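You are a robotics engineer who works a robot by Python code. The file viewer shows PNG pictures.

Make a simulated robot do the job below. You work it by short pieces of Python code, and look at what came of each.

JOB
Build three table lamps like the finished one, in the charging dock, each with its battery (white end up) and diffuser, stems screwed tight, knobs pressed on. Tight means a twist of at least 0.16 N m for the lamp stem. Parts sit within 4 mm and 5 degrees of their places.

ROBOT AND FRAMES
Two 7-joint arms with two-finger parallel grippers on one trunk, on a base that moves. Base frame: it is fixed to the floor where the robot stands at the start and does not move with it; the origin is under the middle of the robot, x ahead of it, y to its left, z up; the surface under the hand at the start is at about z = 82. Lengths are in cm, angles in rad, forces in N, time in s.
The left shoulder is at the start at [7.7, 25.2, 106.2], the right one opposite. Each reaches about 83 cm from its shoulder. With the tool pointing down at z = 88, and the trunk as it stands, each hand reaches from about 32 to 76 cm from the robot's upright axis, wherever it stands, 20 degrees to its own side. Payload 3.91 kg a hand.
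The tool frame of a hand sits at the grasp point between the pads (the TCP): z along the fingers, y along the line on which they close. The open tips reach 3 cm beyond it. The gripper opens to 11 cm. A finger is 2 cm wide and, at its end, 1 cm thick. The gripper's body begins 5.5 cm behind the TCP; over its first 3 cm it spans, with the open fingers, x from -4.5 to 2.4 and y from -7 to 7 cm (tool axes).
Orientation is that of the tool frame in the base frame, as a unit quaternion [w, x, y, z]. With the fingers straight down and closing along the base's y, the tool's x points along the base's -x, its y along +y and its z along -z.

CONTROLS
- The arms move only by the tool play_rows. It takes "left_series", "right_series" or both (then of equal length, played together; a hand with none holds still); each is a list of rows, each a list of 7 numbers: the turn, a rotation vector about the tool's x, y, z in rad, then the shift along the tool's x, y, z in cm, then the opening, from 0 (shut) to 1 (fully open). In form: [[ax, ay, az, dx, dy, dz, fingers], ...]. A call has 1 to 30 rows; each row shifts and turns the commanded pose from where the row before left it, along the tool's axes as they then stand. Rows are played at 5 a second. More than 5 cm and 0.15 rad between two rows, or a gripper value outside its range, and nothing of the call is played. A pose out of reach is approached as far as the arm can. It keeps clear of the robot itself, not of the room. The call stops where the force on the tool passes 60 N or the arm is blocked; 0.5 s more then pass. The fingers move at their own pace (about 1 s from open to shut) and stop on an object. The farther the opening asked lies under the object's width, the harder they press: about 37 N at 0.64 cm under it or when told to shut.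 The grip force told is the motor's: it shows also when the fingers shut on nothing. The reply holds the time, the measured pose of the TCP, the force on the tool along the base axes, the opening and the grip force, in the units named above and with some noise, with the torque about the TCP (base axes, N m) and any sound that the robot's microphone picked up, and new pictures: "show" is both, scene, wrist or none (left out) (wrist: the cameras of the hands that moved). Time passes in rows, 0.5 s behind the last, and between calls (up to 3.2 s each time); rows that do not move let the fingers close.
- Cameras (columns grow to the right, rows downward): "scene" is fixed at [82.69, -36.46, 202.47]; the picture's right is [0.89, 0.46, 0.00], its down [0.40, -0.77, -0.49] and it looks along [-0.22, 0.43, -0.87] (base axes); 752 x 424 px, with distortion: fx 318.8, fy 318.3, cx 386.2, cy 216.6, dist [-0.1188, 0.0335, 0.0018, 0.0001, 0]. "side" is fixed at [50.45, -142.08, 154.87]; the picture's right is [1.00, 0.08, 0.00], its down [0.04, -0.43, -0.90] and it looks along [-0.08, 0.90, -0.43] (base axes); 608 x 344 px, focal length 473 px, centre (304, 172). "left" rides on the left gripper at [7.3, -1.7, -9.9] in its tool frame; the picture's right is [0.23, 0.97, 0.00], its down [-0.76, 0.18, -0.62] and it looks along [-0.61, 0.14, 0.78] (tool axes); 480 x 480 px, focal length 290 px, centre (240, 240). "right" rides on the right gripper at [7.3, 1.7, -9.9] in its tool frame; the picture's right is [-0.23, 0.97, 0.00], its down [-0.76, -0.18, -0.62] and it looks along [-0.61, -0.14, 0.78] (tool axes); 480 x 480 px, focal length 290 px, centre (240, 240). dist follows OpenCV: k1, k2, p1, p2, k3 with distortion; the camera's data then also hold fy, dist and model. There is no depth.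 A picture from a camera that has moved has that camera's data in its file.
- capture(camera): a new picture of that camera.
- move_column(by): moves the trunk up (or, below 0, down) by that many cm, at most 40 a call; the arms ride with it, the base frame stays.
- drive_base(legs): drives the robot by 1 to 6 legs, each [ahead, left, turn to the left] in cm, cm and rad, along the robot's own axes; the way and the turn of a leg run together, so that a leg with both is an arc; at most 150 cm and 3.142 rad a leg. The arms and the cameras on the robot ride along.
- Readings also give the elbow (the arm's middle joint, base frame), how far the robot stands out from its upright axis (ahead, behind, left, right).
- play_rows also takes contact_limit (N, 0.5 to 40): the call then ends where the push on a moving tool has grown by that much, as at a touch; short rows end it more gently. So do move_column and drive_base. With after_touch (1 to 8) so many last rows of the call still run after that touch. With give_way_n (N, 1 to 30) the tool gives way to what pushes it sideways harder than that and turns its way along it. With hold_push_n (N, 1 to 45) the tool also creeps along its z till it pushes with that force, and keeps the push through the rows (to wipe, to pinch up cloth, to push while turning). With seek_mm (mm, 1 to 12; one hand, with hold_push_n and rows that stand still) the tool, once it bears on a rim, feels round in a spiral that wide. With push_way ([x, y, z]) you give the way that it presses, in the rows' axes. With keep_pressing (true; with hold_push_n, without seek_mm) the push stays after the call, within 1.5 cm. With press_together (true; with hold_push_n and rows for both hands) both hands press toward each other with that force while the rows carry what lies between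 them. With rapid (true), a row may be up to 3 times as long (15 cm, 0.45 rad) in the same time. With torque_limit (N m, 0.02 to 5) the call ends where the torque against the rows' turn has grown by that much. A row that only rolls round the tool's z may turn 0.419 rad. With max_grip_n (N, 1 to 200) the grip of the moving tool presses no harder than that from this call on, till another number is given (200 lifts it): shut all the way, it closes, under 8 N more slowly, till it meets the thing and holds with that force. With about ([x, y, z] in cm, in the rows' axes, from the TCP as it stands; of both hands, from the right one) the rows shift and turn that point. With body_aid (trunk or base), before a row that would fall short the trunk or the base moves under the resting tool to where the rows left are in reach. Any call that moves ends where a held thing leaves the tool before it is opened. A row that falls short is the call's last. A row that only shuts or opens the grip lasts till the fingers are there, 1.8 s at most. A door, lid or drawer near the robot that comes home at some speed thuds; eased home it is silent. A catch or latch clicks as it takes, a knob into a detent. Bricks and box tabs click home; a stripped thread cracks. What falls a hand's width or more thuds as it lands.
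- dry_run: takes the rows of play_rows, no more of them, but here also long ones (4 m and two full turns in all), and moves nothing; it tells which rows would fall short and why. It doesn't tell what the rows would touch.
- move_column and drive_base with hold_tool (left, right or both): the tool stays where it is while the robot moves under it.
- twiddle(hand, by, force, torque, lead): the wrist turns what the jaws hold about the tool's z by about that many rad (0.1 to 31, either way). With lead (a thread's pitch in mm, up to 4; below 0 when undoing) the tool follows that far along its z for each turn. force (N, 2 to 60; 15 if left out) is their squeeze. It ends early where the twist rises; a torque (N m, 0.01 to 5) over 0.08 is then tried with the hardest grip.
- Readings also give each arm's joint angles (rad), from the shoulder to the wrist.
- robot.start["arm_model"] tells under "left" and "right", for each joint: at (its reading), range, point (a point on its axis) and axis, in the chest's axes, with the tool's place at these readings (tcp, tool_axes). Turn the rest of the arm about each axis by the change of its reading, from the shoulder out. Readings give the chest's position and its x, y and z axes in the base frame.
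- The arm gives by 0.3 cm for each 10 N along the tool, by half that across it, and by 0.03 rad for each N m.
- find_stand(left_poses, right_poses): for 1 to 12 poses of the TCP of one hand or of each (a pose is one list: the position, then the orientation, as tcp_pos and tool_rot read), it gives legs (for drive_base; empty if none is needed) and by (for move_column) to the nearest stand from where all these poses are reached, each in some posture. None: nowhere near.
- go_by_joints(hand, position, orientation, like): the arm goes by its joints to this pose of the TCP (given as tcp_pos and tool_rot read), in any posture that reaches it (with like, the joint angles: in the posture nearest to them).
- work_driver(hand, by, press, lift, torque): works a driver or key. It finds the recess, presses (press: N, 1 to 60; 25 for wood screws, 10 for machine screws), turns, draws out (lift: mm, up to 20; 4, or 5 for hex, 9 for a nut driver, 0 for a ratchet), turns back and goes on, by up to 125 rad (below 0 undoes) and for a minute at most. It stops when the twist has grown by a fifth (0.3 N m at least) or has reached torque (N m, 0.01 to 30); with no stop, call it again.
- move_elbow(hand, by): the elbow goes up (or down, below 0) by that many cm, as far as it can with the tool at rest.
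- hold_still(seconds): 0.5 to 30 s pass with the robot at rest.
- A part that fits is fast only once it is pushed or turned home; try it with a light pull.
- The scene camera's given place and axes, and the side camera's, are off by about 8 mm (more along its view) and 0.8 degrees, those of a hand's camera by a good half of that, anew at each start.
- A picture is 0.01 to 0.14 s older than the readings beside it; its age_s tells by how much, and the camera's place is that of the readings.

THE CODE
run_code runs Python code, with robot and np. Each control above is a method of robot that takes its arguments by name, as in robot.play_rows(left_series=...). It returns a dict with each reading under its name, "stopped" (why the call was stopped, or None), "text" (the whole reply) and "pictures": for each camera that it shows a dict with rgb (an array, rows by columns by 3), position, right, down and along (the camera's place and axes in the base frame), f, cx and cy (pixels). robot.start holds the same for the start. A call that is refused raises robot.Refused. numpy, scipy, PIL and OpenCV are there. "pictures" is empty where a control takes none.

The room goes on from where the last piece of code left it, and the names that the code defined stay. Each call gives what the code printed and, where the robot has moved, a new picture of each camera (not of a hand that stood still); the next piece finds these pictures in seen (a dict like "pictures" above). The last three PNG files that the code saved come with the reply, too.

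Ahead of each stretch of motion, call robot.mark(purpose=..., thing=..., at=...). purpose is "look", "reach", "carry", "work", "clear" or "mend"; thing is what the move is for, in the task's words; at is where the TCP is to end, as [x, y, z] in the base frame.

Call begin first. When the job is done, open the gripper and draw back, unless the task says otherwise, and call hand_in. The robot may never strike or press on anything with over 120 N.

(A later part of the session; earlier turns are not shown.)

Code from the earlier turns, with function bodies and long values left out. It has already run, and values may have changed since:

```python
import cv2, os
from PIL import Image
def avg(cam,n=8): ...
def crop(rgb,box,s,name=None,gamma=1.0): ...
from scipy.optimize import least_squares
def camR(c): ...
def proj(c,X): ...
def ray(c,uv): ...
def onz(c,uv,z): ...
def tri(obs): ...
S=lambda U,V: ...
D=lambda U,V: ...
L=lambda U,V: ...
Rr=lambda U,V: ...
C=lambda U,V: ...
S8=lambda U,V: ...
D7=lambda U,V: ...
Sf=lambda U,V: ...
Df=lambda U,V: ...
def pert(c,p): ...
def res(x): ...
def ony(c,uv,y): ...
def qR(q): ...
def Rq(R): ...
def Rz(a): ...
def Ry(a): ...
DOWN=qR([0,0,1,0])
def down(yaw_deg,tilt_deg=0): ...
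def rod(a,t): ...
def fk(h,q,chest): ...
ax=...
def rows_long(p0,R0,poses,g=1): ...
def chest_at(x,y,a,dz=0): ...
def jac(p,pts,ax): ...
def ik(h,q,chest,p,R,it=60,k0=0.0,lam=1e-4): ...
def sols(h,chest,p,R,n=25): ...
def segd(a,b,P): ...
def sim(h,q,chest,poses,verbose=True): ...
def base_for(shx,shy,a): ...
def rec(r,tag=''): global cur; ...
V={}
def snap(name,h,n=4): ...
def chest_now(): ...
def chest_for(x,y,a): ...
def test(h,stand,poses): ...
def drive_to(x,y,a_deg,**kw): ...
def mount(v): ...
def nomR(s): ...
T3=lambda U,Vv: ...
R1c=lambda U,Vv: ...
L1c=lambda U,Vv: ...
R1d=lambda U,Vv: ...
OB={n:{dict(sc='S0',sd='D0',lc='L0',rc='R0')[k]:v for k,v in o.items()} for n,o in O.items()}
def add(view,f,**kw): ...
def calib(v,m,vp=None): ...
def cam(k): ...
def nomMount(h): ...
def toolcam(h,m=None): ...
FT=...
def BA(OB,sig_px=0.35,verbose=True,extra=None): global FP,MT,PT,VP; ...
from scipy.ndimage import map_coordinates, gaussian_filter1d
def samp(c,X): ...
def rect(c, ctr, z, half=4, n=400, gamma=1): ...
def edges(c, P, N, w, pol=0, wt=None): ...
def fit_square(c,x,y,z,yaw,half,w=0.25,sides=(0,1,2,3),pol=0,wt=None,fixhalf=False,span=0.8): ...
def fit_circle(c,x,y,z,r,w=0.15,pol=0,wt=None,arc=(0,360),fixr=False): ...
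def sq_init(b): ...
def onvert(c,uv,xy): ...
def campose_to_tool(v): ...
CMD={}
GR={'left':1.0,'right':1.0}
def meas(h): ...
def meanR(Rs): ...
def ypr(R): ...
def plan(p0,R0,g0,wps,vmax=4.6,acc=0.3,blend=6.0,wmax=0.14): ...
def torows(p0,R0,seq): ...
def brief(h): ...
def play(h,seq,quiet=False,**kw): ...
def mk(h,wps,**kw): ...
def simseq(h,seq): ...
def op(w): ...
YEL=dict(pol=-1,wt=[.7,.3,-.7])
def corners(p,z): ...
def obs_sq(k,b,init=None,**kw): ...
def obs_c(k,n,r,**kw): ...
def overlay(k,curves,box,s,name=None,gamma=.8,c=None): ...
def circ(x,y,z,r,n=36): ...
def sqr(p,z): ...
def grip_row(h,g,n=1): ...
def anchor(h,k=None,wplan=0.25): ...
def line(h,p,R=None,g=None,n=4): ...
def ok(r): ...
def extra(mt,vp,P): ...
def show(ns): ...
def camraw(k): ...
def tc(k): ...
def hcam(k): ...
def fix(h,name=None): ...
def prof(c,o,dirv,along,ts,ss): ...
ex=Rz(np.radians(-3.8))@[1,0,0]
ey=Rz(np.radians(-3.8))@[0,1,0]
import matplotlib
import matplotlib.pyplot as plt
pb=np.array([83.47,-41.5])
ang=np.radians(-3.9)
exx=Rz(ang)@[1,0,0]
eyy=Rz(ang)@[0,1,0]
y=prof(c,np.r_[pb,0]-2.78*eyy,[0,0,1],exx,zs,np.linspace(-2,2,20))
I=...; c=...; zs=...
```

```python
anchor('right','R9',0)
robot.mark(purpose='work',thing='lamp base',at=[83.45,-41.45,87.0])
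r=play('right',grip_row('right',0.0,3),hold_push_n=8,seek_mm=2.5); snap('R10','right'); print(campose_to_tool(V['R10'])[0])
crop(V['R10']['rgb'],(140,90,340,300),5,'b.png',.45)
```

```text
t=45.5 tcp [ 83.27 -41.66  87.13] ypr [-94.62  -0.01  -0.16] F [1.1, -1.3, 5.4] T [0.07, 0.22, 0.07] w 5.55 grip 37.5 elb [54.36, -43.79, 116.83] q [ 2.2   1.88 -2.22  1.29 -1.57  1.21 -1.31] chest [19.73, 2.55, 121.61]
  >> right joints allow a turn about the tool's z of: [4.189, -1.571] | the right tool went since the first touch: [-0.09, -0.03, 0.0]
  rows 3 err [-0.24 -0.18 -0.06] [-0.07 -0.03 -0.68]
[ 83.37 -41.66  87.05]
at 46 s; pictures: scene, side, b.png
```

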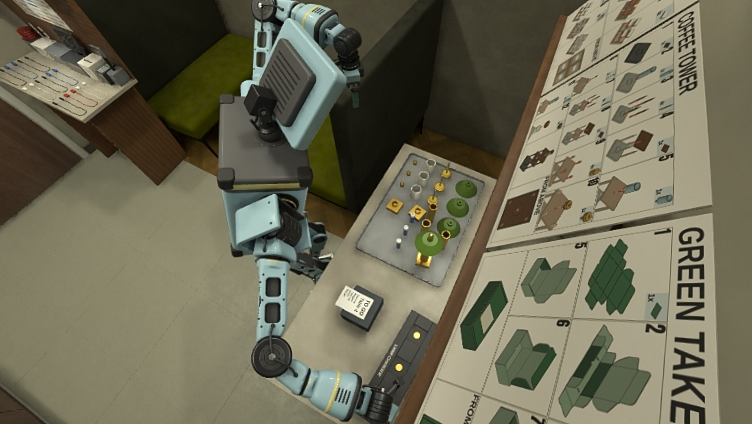

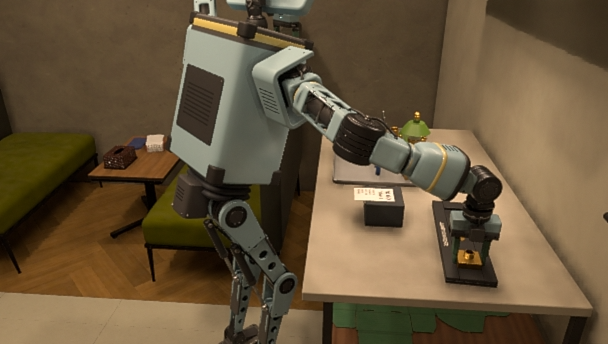

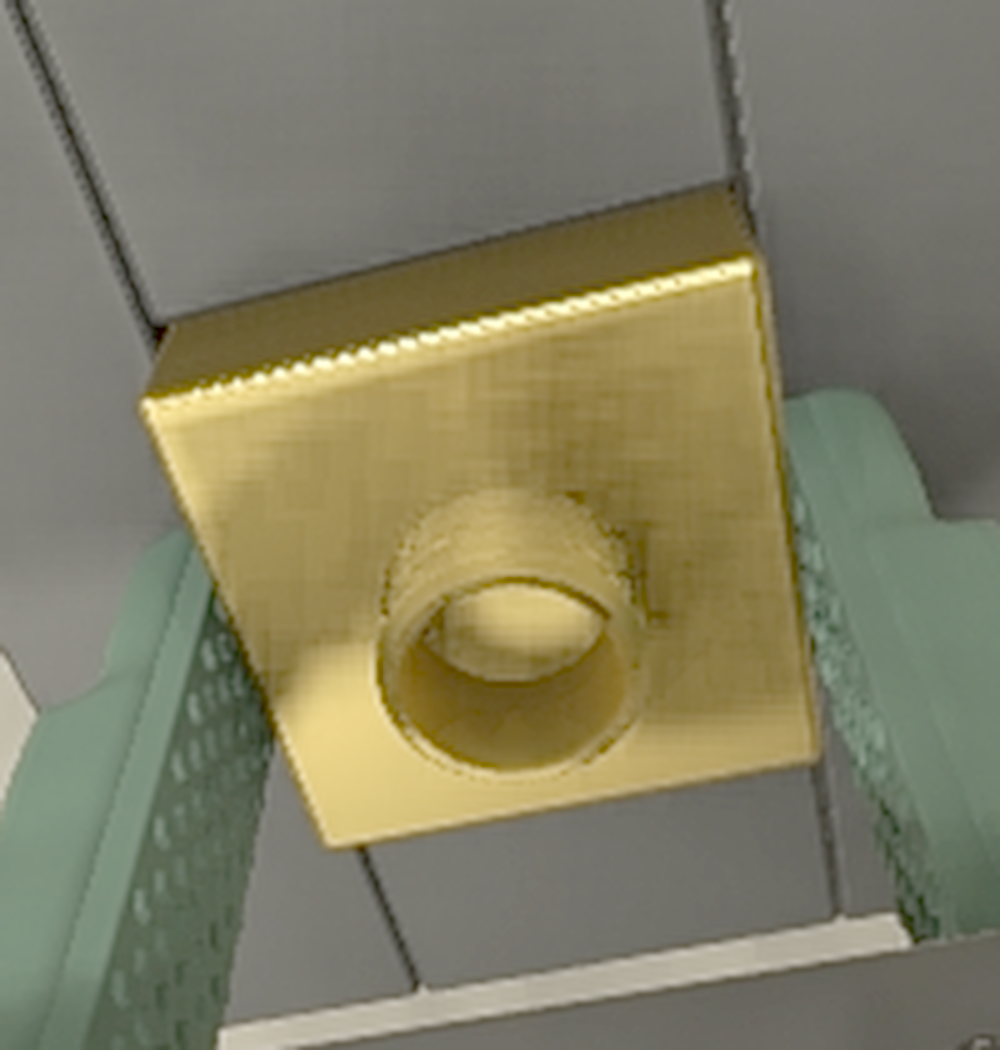

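```python
anchor('right','R10',0)
robot.mark(purpose='clear',thing='lamp base',at=[83.4,-41.6,97])
p,R=CMD['right']
r=play('right',[(p+[0,0,0.15],R,op(6.3)),(p+[0,0,0.3],R,op(7.0))]); snap('R11','right'); print(campose_to_tool(V['R11'])[0])
for k in ['R10','R11']:
    for z in (85.1,85.25): p_,e,_=fit_square(camraw(k),83.4,-41.55,z,np.radians(-4),2.78,w=.3,**YEL); print(k,z,p_*[1,1,57.3,1],e)
crop(V['R11']['rgb'],(140,90,340,300),5,'b.png',.45)
```

```text
t=46.3 tcp [ 83.09 -41.68  87.19] ypr [-94.21   0.08  -0.08] F [-1.6, -0.7, 2.1] T [0.01, 0.06, -0.03] w 6.96 grip 0.6 elb [54.47, -43.81, 116.66] q [ 2.2   1.89 -2.21  1.3  -1.57  1.21 -1.32] chest [19.75, 2.52, 121.6]
  >> right joints allow a turn about the tool's z of: [4.189, -1.571]
  rows 2 err [-0.23 -0.02 -0.2 ] [ 0.05 -0.03  0.37]
[ 83.24 -41.61  87.08]
R10 85.1 [ 83.37 -41.63  -4.49   2.81] 0.010196898766795748
R10 85.25 [ 83.39 -41.54  -4.49   2.77] 0.009928515188080134
R11 85.1 [ 83.43 -41.25  -4.27   2.7 ] 0.011593922597505468
R11 85.25 [ 83.46 -41.17  -4.28   2.66] 0.011926563748478003
at 46 s; pictures: scene, right, side, b.png
```

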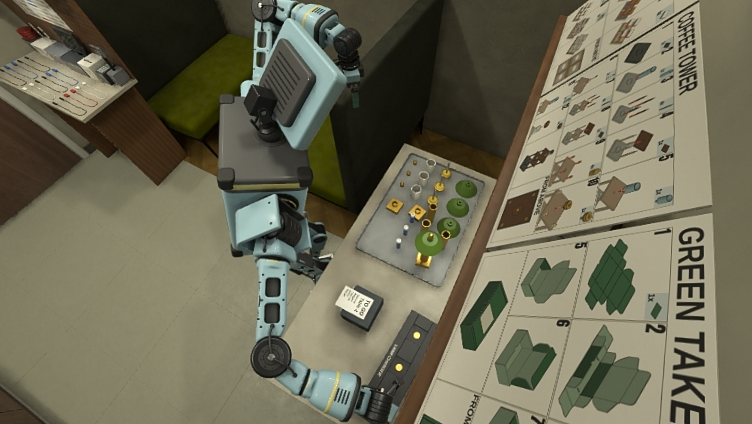

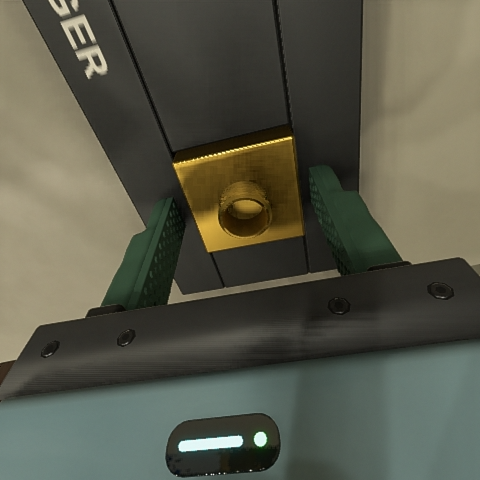

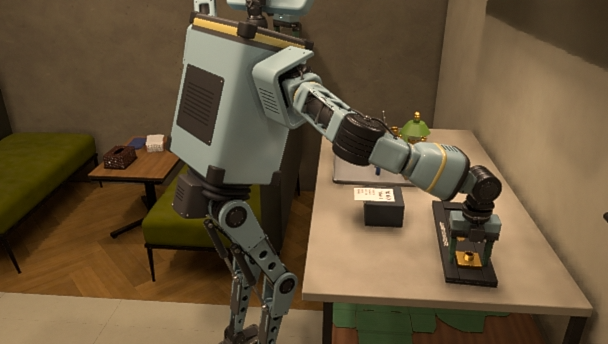

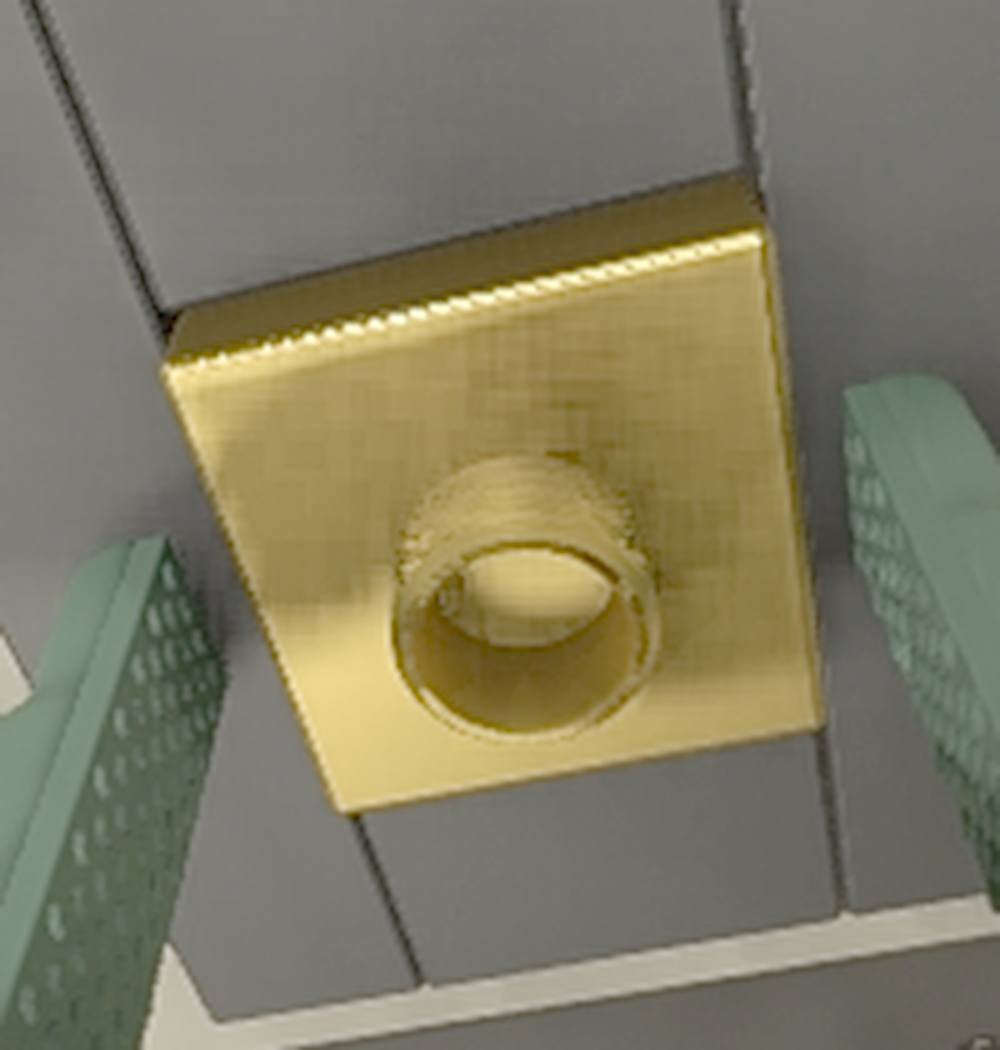

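```python
def sq_z(c,x,y,z,yaw,half=2.775,**kw):
    for i in range(3):
        p,e,_=fit_square(c,x,y,z,yaw,half,w=.3,**{**YEL,**kw}); k=half/p[3]; o=c['position']
        x,y,z=o+(np.array([p[0],p[1],z])-o)*k; yaw=p[2]
    return np.array([x,y,z,np.degrees(yaw)]),e
print('placed',sq_z(camraw('R11'),83.4,-41.4,84.8,np.radians(-4.2)))
print('tray R6',sq_z(camraw('R6'),58.02,12.45,83.9,np.radians(-8)),'R4',sq_z(camraw('R4'),54.8,18.5,83.9,np.radians(2.3)),sq_z(camraw('R4'),54.8,27.6,83.9,np.radians(-4.7)))
anchor('right','R11',0)
p0=CMD['right'][0]; B2=np.array([54.72,27.58])
seq=mk('right',[([p0[0],p0[1],99],down(-94),None),([68,-7,102],None,None),([55,22,101],down(-4.7),op(4.4)),([*B2,91.5],down(-4.7),None)],blend=[7,12,7])
if simseq('right',seq)>11:
    robot.mark(purpose='reach',thing='lamp base',at=[54.72,27.58,87.1])
    play('right',seq); snap('R12','right'); anchor('right','R12'); print(CMD['right'][0])
    print(sq_z(camraw('R12'),*B2,83.94,np.radians(-4.7)))
    p,e,_=fit_square(camraw('R12'),*B2,83.94,np.radians(-4.7),2.775,**YEL); print(p*[1,1,57.3,1])
    overlay('R12',[sqr(p,83.94),circ(p[0],p[1],85.4,1.2)],(120,60,480,330),3,'a.png',c=camraw('R12'))
```

```text
placed (array([ 83.38, -41.47,  84.74,  -4.29]), np.float64(0.012237097846015121))
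tray R6 (array([58.05, 12.45, 83.72, -7.9 ]), np.float64(0.0172936084895996)) R4 (array([54.92, 18.55, 83.66,  2.36]), np.float64(0.01615604018402106)) (array([54.95, 27.75, 83.6 , -4.66]), np.float64(0.014213897944480358))
  sim: rows 23 q [ 1.86  0.32 -1.86  1.7  -1.63  1.28 -0.94] elb [ 67.4   0.9 119.5] clr 15.7 err 0.000 | every row is in reach
t=51.3 tcp [55.1  27.86 90.93] ypr [-4.81  0.34 -0.01] F [-0.7, 0.6, -0.5] T [-0.01, 0.01, 0.0] w 4.34 grip 0.1 elb [67.11, 0.94, 118.43] q [ 1.83  0.32 -1.85  1.67 -1.65  1.29 -0.96] chest [19.68, 2.52, 121.77]
  >> right joints allow a turn about the tool's z of: [4.014, -1.92]
  rows 23 err [ 0.38  0.28 -0.57] [-0.01 -0.34 -0.11]
[55.07 27.86 90.91]
(array([54.66, 27.41, 83.72, -4.84]), np.float64(0.013485869147645602))
[54.56 27.44 -4.84  2.74]
at 51 s; pictures: scene, right, side, a.png
```

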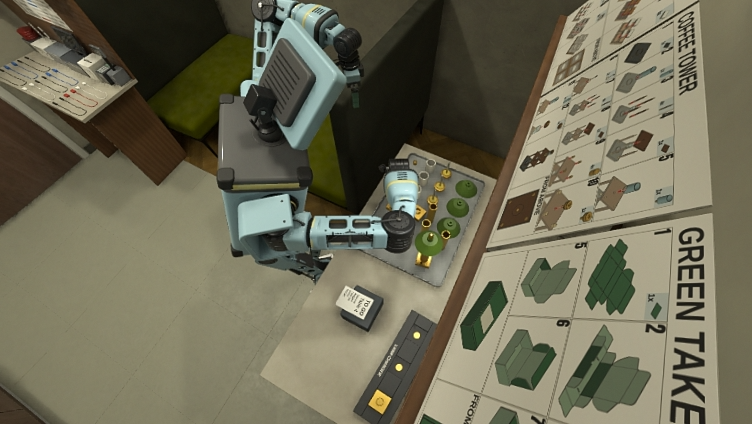

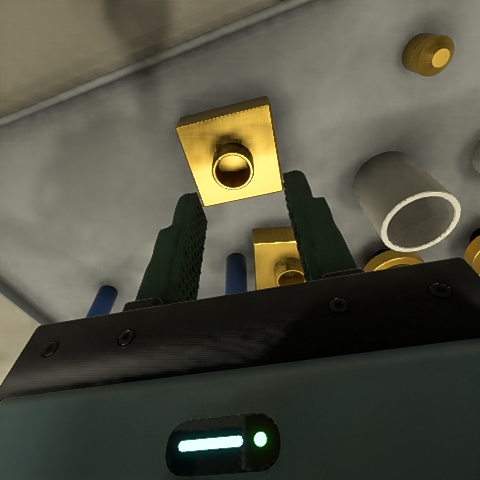

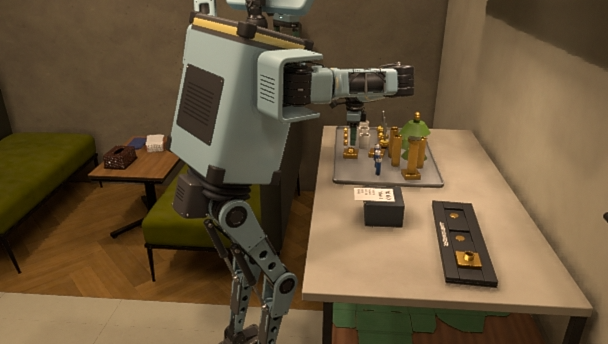

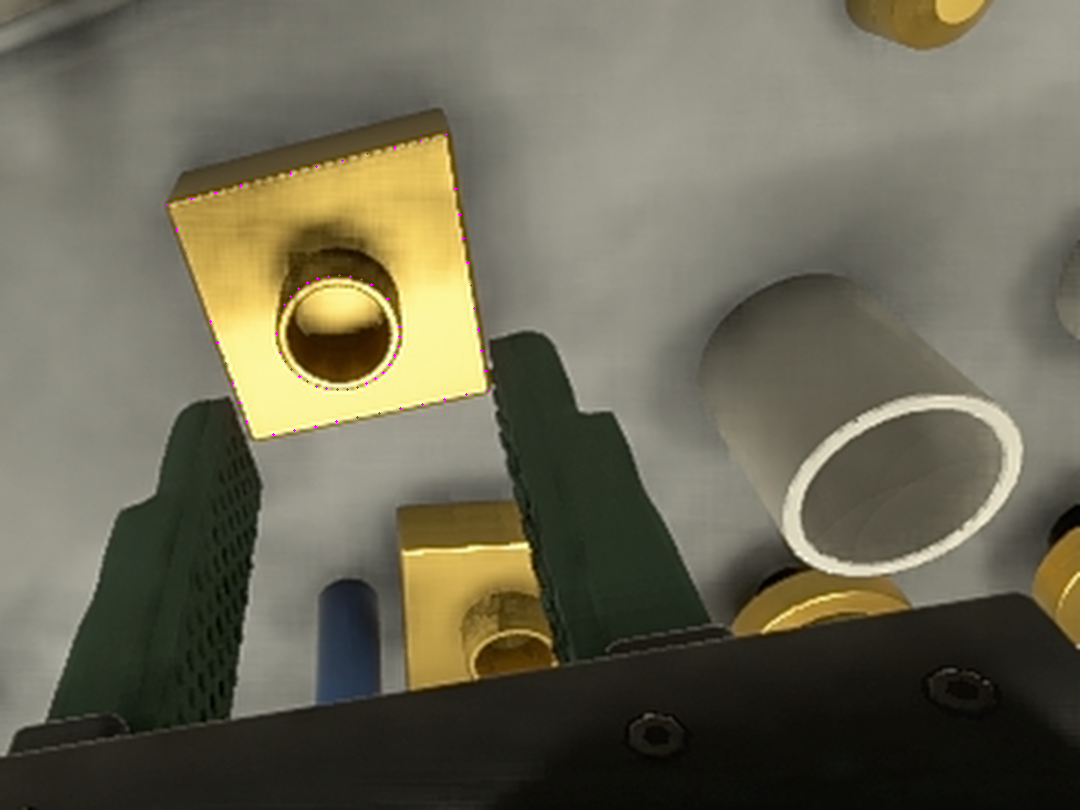

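```python
def wcam(k):
    h=V[k]['hand']; p,R=V[k]['cmd']; c=tc(k); d=dict(c); d['position']=p+R@c['position']
    for a in('right','down','along'): d[a]=R@c[a]
    return d
def look(name,h,n=4,wplan=0.25):
    snap(name,h,n); anchor(h,name,wplan); V[name]['cmd']=CMD[h]; return wcam(name)
V['R12']['cmd']=CMD['right']; c=wcam('R12')
p,e,_=fit_square(c,*B2,83.85,np.radians(-4.7),2.775,**YEL); print(p*[1,1,57.3,1])
pb,e,_=fit_circle(c,p[0],p[1],85.3,1.0,w=.12,pol=1); print(pb)
r=play('right',line('right',[p[0],p[1],87.15],down(np.degrees(p[2])),op(3.8),4),contact_limit=8)
if ok(r): r=play('right',grip_row('right',0.0))
c=look('R13','right'); print(CMD['right'][0]); print(sq_z(hcam('R13'),0,0,-3.3,0))
p,e,_=fit_square(hcam('R13'),0,0,-3.3,0,2.775,**YEL)
overlay('R13',[sqr(p,-3.3)],(120,80,400,310),4,'a.png',c=hcam('R13'))
```

```text
[54.64 27.43 -4.88  2.76]
[54.65 27.43  1.05]
t=53.2 tcp [54.63 27.38 87.25] ypr [-4.7  -0.01 -0.34] F [0.7, -1.2, 2.4] T [0.05, -0.02, -0.01] w 3.74 grip 0.1 elb [67.14, 0.96, 116.66] q [ 1.77  0.31 -1.88  1.65 -1.7   1.25 -0.95] chest [19.67, 2.47, 121.78]
  >> right joints allow a turn about the tool's z of: [4.014, -1.92]
  rows 4 err [-0.01 -0.05  0.1 ] [-0.34  0.01  0.18]
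t=53.7 tcp [54.61 27.4  87.25] ypr [-4.81 -0.12 -0.11] F [0.0, -0.5, 3.3] T [0.1, -0.04, 0.04] w 2.32 grip 37.3 elb [67.17, 0.91, 116.34] q [ 1.77  0.31 -1.88  1.65 -1.71  1.24 -0.95] chest [19.66, 2.51, 121.77]
  >> right joints allow a turn about the tool's z of: [4.014, -1.92]
  rows 1 err [-0.03 -0.03  0.1 ] [-0.11  0.12  0.06]
[54.6  27.4  87.24]
(array([ 0.  , -0.06, -3.58, -0.12]), np.float64(0.015258335440414994))
at 54 s; pictures: scene, right, side, a.png
```

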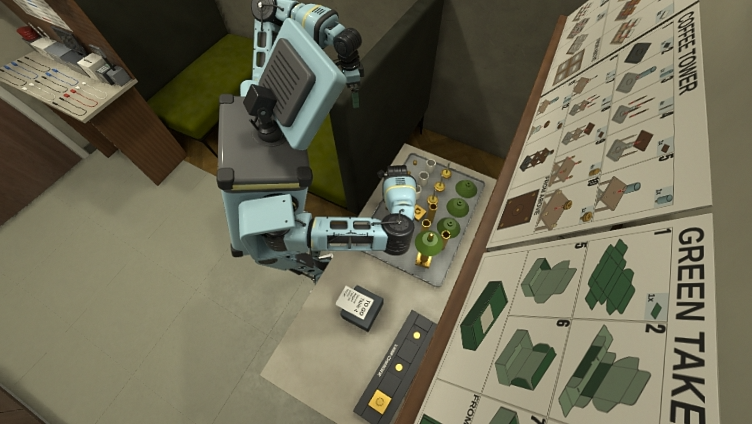

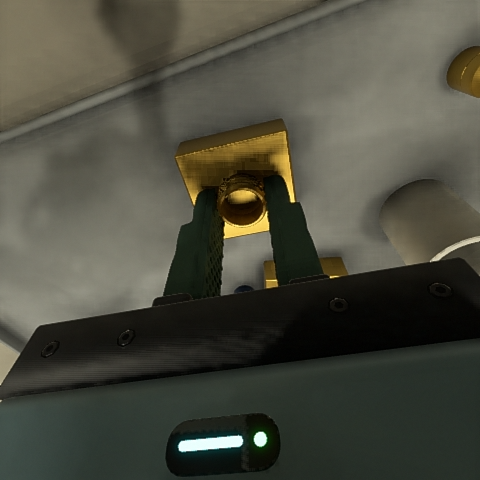

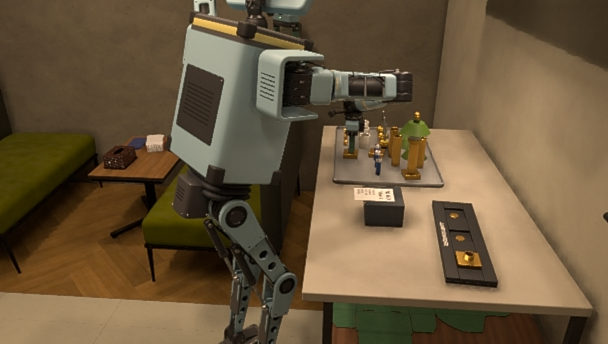

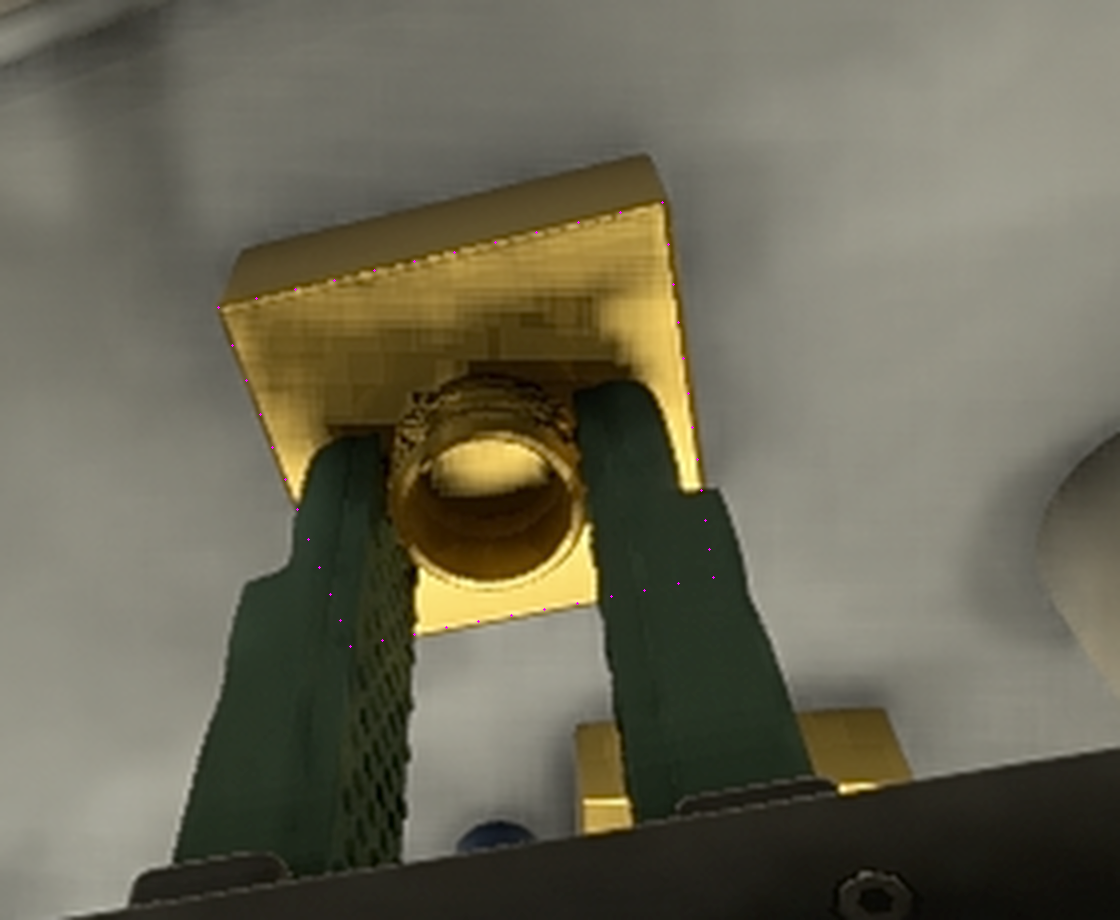

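```python
ims=[]
for k,w in [('R12',4.34),('R13',2.32),('R11',6.96)]:
    pts=np.array([[sx*.94,sy*w/2,z] for sx in(1,-1) for sy in (1,-1) for z in (2.96,)]+[[.94,sy*w/2,3.5] for sy in(1,-1)])
    im=crop(V[k]['rgb'],(150,140,350,260),6,gamma=.5).copy()
    for i,u in enumerate((proj(tc(k),pts)-[150,140])*6): cv2.circle(im,(int(u[0]),int(u[1])),3,(255,0,255) if i<4 else (255,0,0),-1)
    ims.append(im)
Image.fromarray(np.vstack(ims[:2])).save('a.png'); Image.fromarray(ims[2]).save('b.png')
snap('D13','side'); crop(V['D13']['rgb'],(330,120,390,180),14,'c.png',.6)
c=cam('D13'); p,R=CMD['right']; print((proj(c,[p+R@[0,-2,3],p+R@[0,-2,3.5],[54.6,25.4,83.85]])-[330,120])*14)
```

```text
[[281.56 463.51]
 [280.71 480.41]
 [287.35 477.06]]
at 54 s; pictures: a.png, b.png, c.png
```

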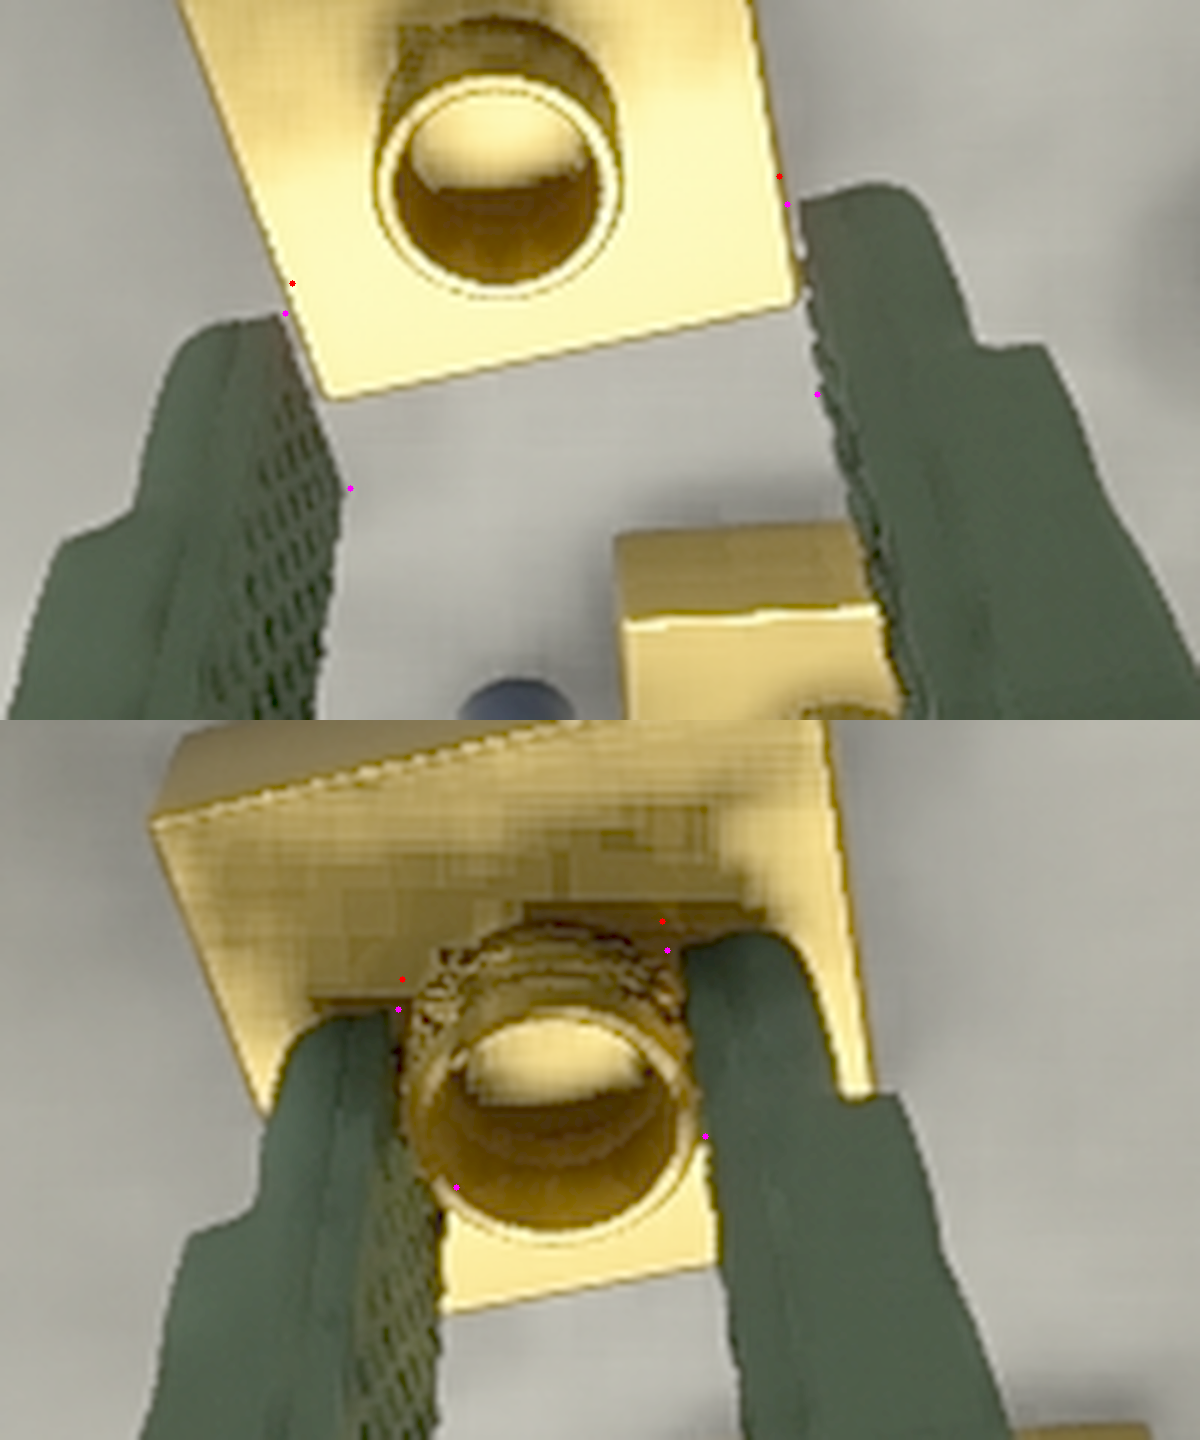

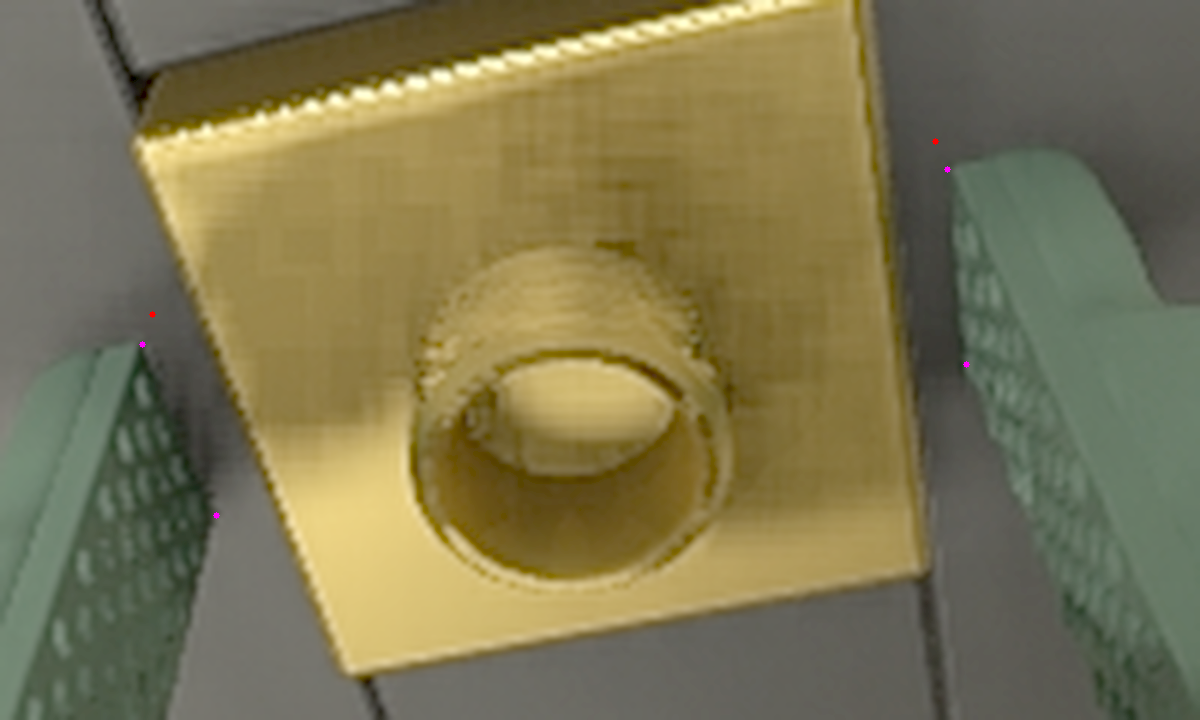

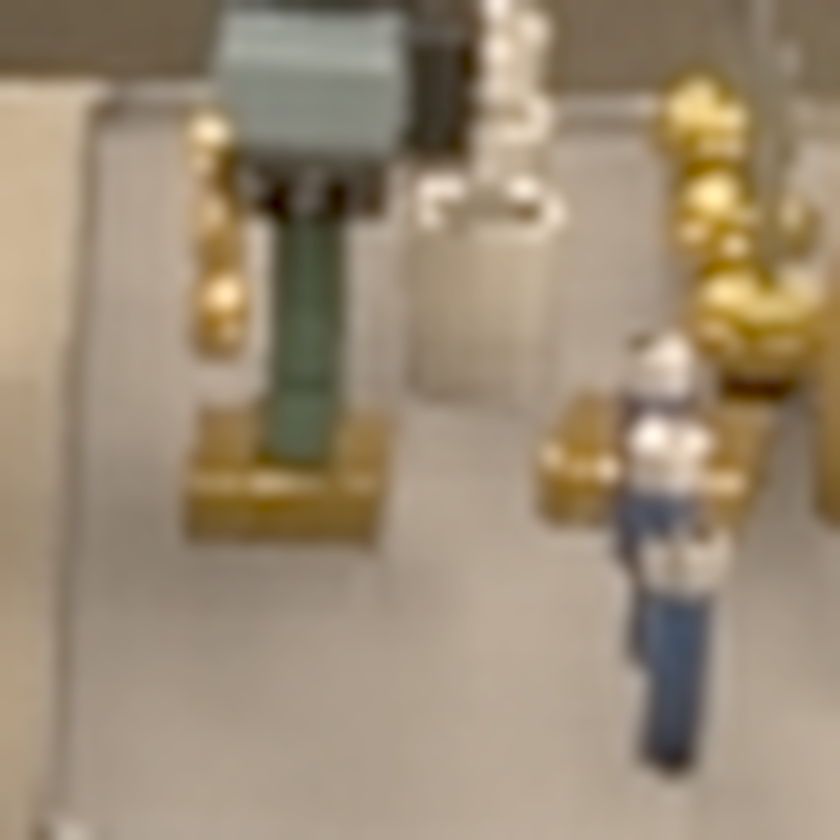

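```python
c6=lambda U,Vv:np.array([150+U/6,140+Vv/6])
FO=[]  # hand,width,sx,sy,uv
for h in FT:
    for (sx,sy),uv in zip([(1,-1),(-1,-1),(1,1),(-1,1)],FT[h]): FO.append((h,11.0,sx,sy,uv))
FO+=[('right',4.36,1,1,c6(803,200)),('right',4.36,1,-1,c6(279,314)),('right',4.36,-1,-1,c6(343,487)),
 ('right',6.97,1,1,c6(955,167)),('right',6.97,-1,1,c6(968,366)),('right',6.97,1,-1,c6(140,343)),('right',6.97,-1,-1,c6(214,517)),
 ('right',7.63,1,1,np.array([150+665/4,60+426/4])),('right',7.63,1,-1,np.array([150+68/4,60+555/4])),('right',7.63,-1,-1,np.array([150+119/4,60+667/4])),
 ('right',7.96,1,1,np.array([120+797/4,60+423/4])),('right',7.96,1,-1,np.array([120+177/4,60+557/4])),('right',7.96,-1,-1,np.array([120+229/4,60+668/4])),
 ('right',2.32,1,1,c6(683,227)),('right',2.32,1,-1,c6(388,293))]
for h,w,sx,sy,uv in FO:
    if sx==1 and h=='right': print(w,sy,(DOWN@onz({**toolcam(h)},uv,2.96))*[1,1,1])
def BA(OB,sig_px=0.35,extra=None):
    global MT,VP,PT,FP
    views=sorted({k for o in OB.values() for k in o if len(o)>=2}); nm=[n for n in OB if len(OB[n])>=2]
    hv=[k for k in views if V[k]['hand'] in('left','right')]
    P0=np.array([PT[n] if n in PT else tri([(cam(k),uv) for k,uv in OB[n].items()])[0] for n in nm])
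    cn=['right','left','scene','side']; nv=len(hv)
    byv={k:([i for i,n in enumerate(nm) if k in OB[n]],np.array([OB[n][k] for n in nm if k in OB[n]])) for k in views}
    def unpack(x): return dict(zip(cn,x[:24].reshape(4,6))),dict(zip(hv,x[27:27+6*nv].reshape(-1,6))),x[27+6*nv:].reshape(-1,3)
    def fres(mt,fp):
        w,zt,dl=fp; o=[]
        for h in ('right','left'):
            F=[f for f in FO if f[0]==h]; o.append((proj(toolcam(h,mt[h]),[[sx*w,sy*(wd/2+dl),zt] for _,wd,sx,sy,uv in F])-np.array([f[4] for f in F])).ravel())
        return np.concatenate(o)
    def f(x):
        mt,vp,P=unpack(x); r=[]; w,zt,dl=x[24:27]
        for c in cn: sg=([.3,.3,.6],.005) if c in('left','right') else (.7,.01); r+=[mt[c][:3]/sg[0],mt[c][3:]/sg[1]]
        for k in hv: r+=[vp[k][:3]/0.07,vp[k][3:]/0.0017]
        r.append([(w-.97)/.1,(zt-3.0)/.05,dl/.3]); r.append(fres(mt,x[24:27])/0.5)
        for k in views:
            c=calib(V[k],mt[V[k]['hand']],vp.get(k)); idx,uv=byv[k]
            if len(idx): r.append(((proj(c,P[idx])-uv)/sig_px).ravel())
        if extra: r.append(extra(mt,vp,dict(zip(nm,P))))
        return np.concatenate(r)
    x0=np.r_[np.concatenate([MT[c] for c in cn]),.95,2.97,.1,np.concatenate([VP.get(k,np.zeros(6)) for k in hv]),P0.ravel()]
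    s=least_squares(f,x0,loss='soft_l1',x_scale='jac',max_nfev=15)
    MT,VP,P=unpack(s.x); PT=dict(zip(nm,P)); FP=s.x[24:27]
    cov=np.linalg.inv(s.jac.T@s.jac); sdv=np.sqrt(np.diag(cov))
    for i,c in enumerate(cn): print(c,MT[c]*[1,1,1,57.3,57.3,57.3],'+-',sdv[6*i:6*i+6]*[1,1,1,57.3,57.3,57.3])
    print('finger',FP,fres(MT,FP).round(1)); print(toolcam('right')['position'],toolcam('left')['position'])
    print({k:(VP[k][:3]).round(2).tolist() for k in hv})
print(obs_sq('R12','b2')); print(obs_c('R12','dif1',1.8,w=.25,pol=1))
BA(OB,extra=extra)
for b in ['b1','b2','b3']: m,yw=sq_init(b); print(b,m,np.degrees(yw))
show(['bat1','bat2','bat3','p1','p2','p3','stemA','stemB','stemC','dif1','rod1','sh1','finknob'])
print('held now',sq_z(hcam('R13'),0,0,-3.3,0),'held before',sq_z(hcam('R8'),0,0,-2,0)); print('placed',sq_z(camraw('R11'),83.4,-41.4,85,np.radians(-4.2)))
```

```text
11.0 -1 [-0.94 -5.5  -2.96]
11.0 1 [-0.93  5.5  -2.96]
4.36 1 [-0.95  2.3  -2.96]
4.36 -1 [-0.95 -2.23 -2.96]
6.97 1 [-0.95  3.54 -2.96]
6.97 -1 [-0.96 -3.49 -2.96]
7.63 1 [-0.94  3.88 -2.96]
7.63 -1 [-0.95 -3.85 -2.96]
7.96 1 [-0.94  4.03 -2.96]
7.96 -1 [-0.96 -4.   -2.96]
2.32 1 [-0.94  1.3  -2.96]
2.32 -1 [-0.93 -1.26 -2.96]
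(array([54.56, 27.44, -4.84,  2.74]), np.float64(0.013))
(array([60.12, 37.04,  1.83]), np.float64(0.011))
right [-0.23 -0.02 -0.62 -0.04  0.22  0.37] +- [0.03 0.06 0.1  0.1  0.09 0.07]
left [-0.32  0.12  0.36 -0.15  0.02 -0.04] +- [0.04 0.06 0.09 0.12 0.11 0.08]
scene [-0.03  0.24  1.1  -0.56  0.41  0.27] +- [0.46 0.4  0.23 0.17 0.21 0.13]
side [ 0.25  0.51  0.16  0.18  0.06 -0.26] +- [0.45 0.41 0.4  0.13 0.15 0.22]
finger [0.96 3.05 0.11] [-0.  -0.3  0.1  0.1  0.4 -0.4  0.3  0.3 -0.8  0.2 -0.1 -0.   0.1  0.3 -0.   0.1  0.8 -0.6 -0.4  0.2 -0.3 -0.3 -0.4 -0.   0.1 -0.1  0.2  0.2 -0.  -0.  -0.
  0.  -0.1  0.5 -0.8  0.1  0.4 -0.5 -0.1  0.2 -0.  -0.3 -0.3  0.1  0.4 -0.1]
[  7.77   1.57 -10.4 ] [ 6.95 -1.94 -9.71]
{'L0': [-0.03, 0.04, 0.08], 'L1': [0.07, 0.03, -0.1], 'L2': [0.01, -0.01, 0.01], 'L3': [0.01, -0.02, -0.0], 'R0': [0.03, -0.05, 0.01], 'R1': [0.03, -0.01, -0.04], 'R12': [0.14, 0.08, -0.03], 'R2': [-0.04, 0.06, 0.03], 'R3': [-0.0, -0.01, 0.02], 'R4': [-0.08, -0.03, -0.03], 'R5': [-0.02, -0.05, -0.01], 'R6': [0.0, 0.05, -0.01], 'R8': [0.01, -0.07, 0.01]}
b1 [54.59 18.55 84.09] 2.4993036373403514
b2 [54.58 27.57 84.09] -4.683740439558465
b3 [64.65 28.92 84.09] -13.72897560938122
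bat1 [64.13 11.54 88.59] {'S0': 0.2, 'D0': 0.2, 'L1': 0.3, 'R2': 0.2, 'R3': 0.1, 'R4': 0.2, 'R6': 0.1}
bat2 [64.1  18.08 88.6 ] {'S0': 0.1, 'D0': 0.2, 'R0': 0.7, 'R1': 0.2, 'L1': 0.3, 'R2': 0.1, 'R3': 0.2, 'R4': 0.2}
bat3 [64.11 24.55 88.57] {'S0': 0.4, 'D0': 0.5, 'R1': 0.3, 'L1': 0.1, 'R2': 0.0, 'R3': 0.1}
p1 [ 85.19 -16.52  83.06] {'S0': 0.1, 'D0': 0.3, 'R1': 0.1, 'R2': 0.1}
p2 [ 84.31 -29.01  83.06] {'S0': 0.2, 'D0': 0.2, 'R1': 0.2, 'R2': 0.2}
p3 [ 83.42 -41.5   83.07] {'S0': 0.3, 'D0': 0.2, 'R1': 0.3, 'R8': 0.1}
stemA [71.09 20.59 93.77] {'S0': 0.2, 'D0': 0.3, 'R2': 0.1, 'R3': 0.2}
stemB [70.58 28.59 93.77] {'S0': 0.1, 'D0': 0.3, 'R1': 0.2, 'R3': 0.2}
stemC [79.66 19.6  93.76] {'S0': 0.2, 'D0': 0.3, 'R2': 0.1, 'R3': 0.1}
dif1 [60.07 37.13 87.68] {'S0': 0.3, 'D0': 0.1, 'L0': 0.2, 'L1': 0.0, 'R2': 0.1, 'R3': 0.1, 'L2': 0.2, 'R12': 0.2}
rod1 [68.09 37.1  92.52] {'S0': 0.8, 'D0': 0.1, 'L1': 0.3, 'R2': 0.2, 'R3': 0.1}
sh1 [79.13 29.09 86.44] {'R2': 0.2, 'R3': 0.1, 'S0': 0.2}
finknob [ 75.49  10.89 106.04] {'S0': 0.4, 'D0': 0.4, 'R2': 0.6, 'R3': 0.7}
held now (array([-0.13, -0.04, -3.43, -0.04]), np.float64(0.015450807939551447)) held before (array([-0.16, -0.04, -1.81,  0.51]), np.float64(0.01751230850564056))
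placed (array([ 83.4 , -41.34,  84.89,  -4.22]), np.float64(0.011833243801830928))
at 54 s; pictures: none, as the robot has not moved
```

```python
p0=CMD['right'][0]; CMD['right']=(p0-[0,0,.08],CMD['right'][1]); p0=CMD['right'][0]
P2=np.array([84.31,-28.95]); YD=-94.1
seq=mk('right',[([p0[0],p0[1],100],down(-4.8),None),([56,14,101],down(-12),None),([68,-7,102],None,None),([*P2,100.5],down(YD),None)],blend=[7,8,12])
if simseq('right',seq)>11:
    robot.mark(purpose='carry',thing='lamp base',at=[84.31,-28.95,88.2])
    play('right',seq); c=look('R14','right',6); print(CMD['right'][0],ypr(CMD['right'][1]))
    print('disc',fit_circle(c,*P2,83.06,1.2,w=.35,**YEL)[:2]); print('held',sq_z(hcam('R14'),0,0,-3.3,0))
    Image.fromarray(rect(c,P2+[0,-3],83.9,12,960,.5)).save('a.png')
```

```text
sim: rows 20 q [ 2.14  1.81 -1.81  1.62 -1.63  1.59 -0.94] elb [ 56.6 -42.6 119.2] clr 14.3 err 0.001 | every row is in reach
t=58.1 tcp [ 84.34 -29.28 100.62] ypr [-93.97  -0.25  -0.23] F [-0.9, -0.4, -3.5] T [0.01, 0.0, 0.05] w 2.32 grip 36.9 elb [56.65, -42.72, 119.28] q [ 2.12  1.81 -1.77  1.62 -1.62  1.6  -0.95] chest [19.74, 2.5, 121.56]
  >> right joints allow a turn about the tool's z of: [3.84, -1.92]
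  rows 20 err [ 0.03 -0.33  0.12] [-0.23  0.25  0.13]
[ 84.33 -29.32 100.66] [-94.02  -0.24  -0.18]
disc (array([ 84.23, -28.98,   1.19]), np.float64(0.005659934987150006))
held (array([-0.18,  0.04, -3.33,  0.49]), np.float64(0.011429574805131182))
at 58 s; pictures: scene, right, side, a.png
```

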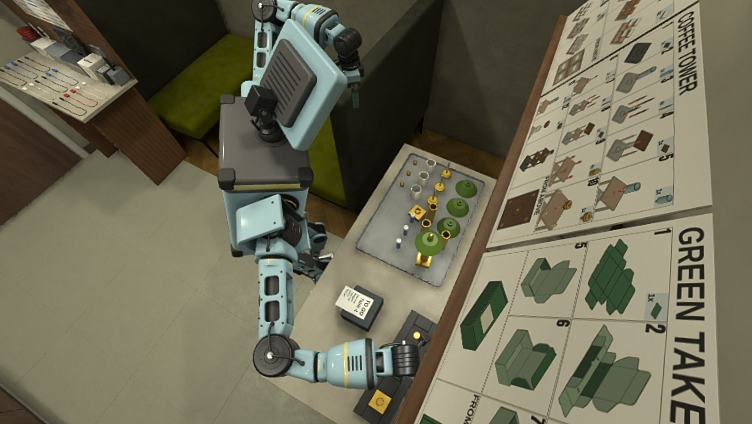

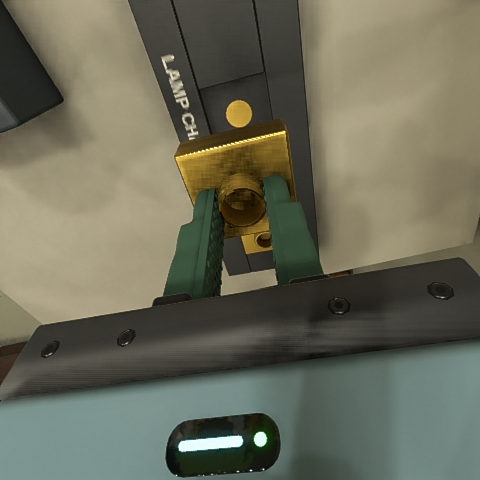

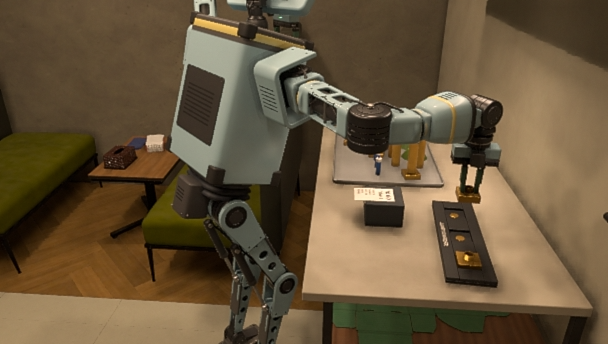

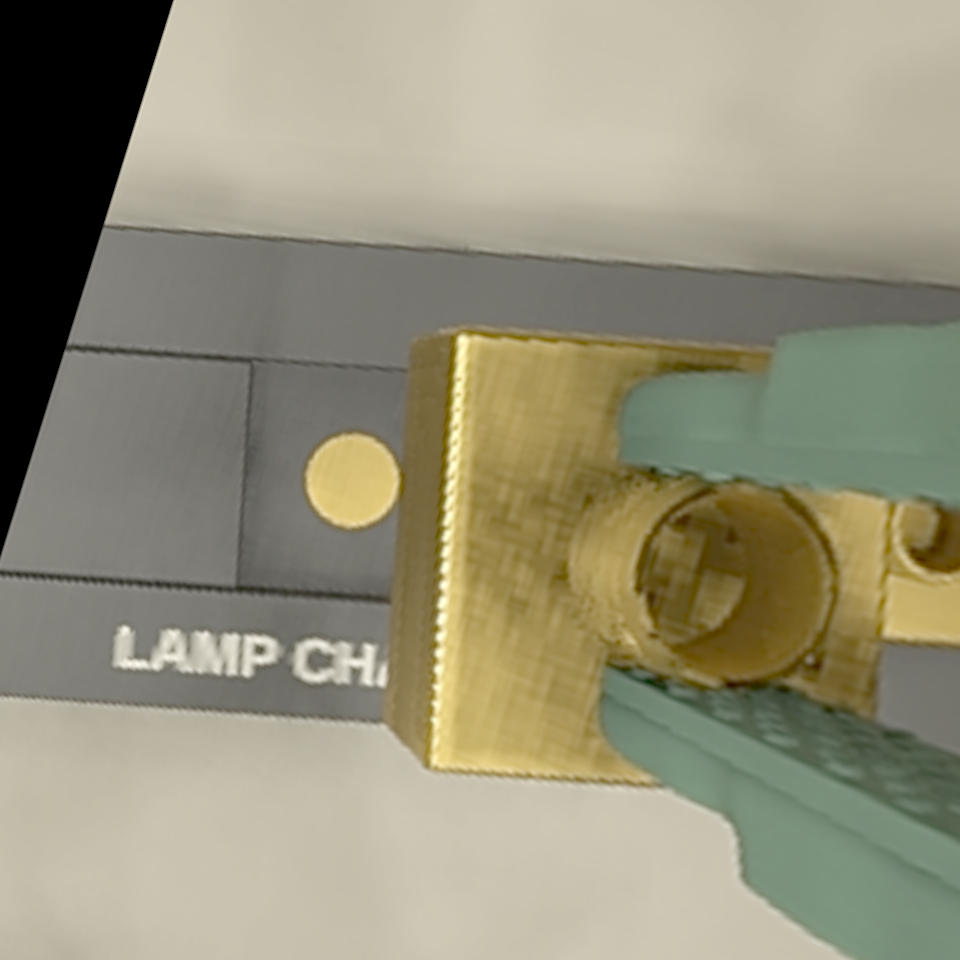

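```python
def down_to(h,xy,z_stop,z_end,R,limit=5,step=0.22,vmax=3,**kw):
    play(h,mk(h,[([*xy,z_stop],R,None)],vmax=vmax),quiet=True); fix(h); print('  at',CMD[h][0],ypr(CMD[h][1]),'aim',np.round(xy,2))
    g=GR[h]; zs=np.arange(z_stop-0.1,z_end-1e-6,-step)
    return play(h,[(np.array([*xy,z]),R,g) for z in zs],contact_limit=limit,**kw)
r=down_to('right',np.array([84.23,-29.12]),89.8,87.7,down(-94.15))
c=look('R15','right'); print(CMD['right'][0])
crop(V['R15']['rgb'],(140,70,340,300),5,'b.png',.45)
```

```text
at [ 84.06 -28.88  89.8 ] [-94.6    0.24  -0.04] aim [ 84.23 -29.12]
t=62.6 tcp [ 84.35 -29.2   88.13] ypr [-94.13   0.16  -0.01] F [0.8, 0.3, -1.9] T [0.01, 0.03, 0.02] w 2.32 grip 37.4 elb [58.4, -40.93, 119.26] q [ 1.97  1.73 -2.05  1.54 -1.57  1.17 -0.95] chest [19.87, 2.6, 121.27]
  >> right joints allow a turn about the tool's z of: [3.84, -1.92] | stopped in row 10 (right hand): the force on the tool changed by as much as was asked; the commanded pose now lies on the row's line, as far along as the tool got
  rows 10 err [ 0.12 -0.08  0.41] [-0.01 -0.16  0.02]
[ 84.36 -29.23  88.09]
at 63 s; pictures: scene, right, side, b.png
```

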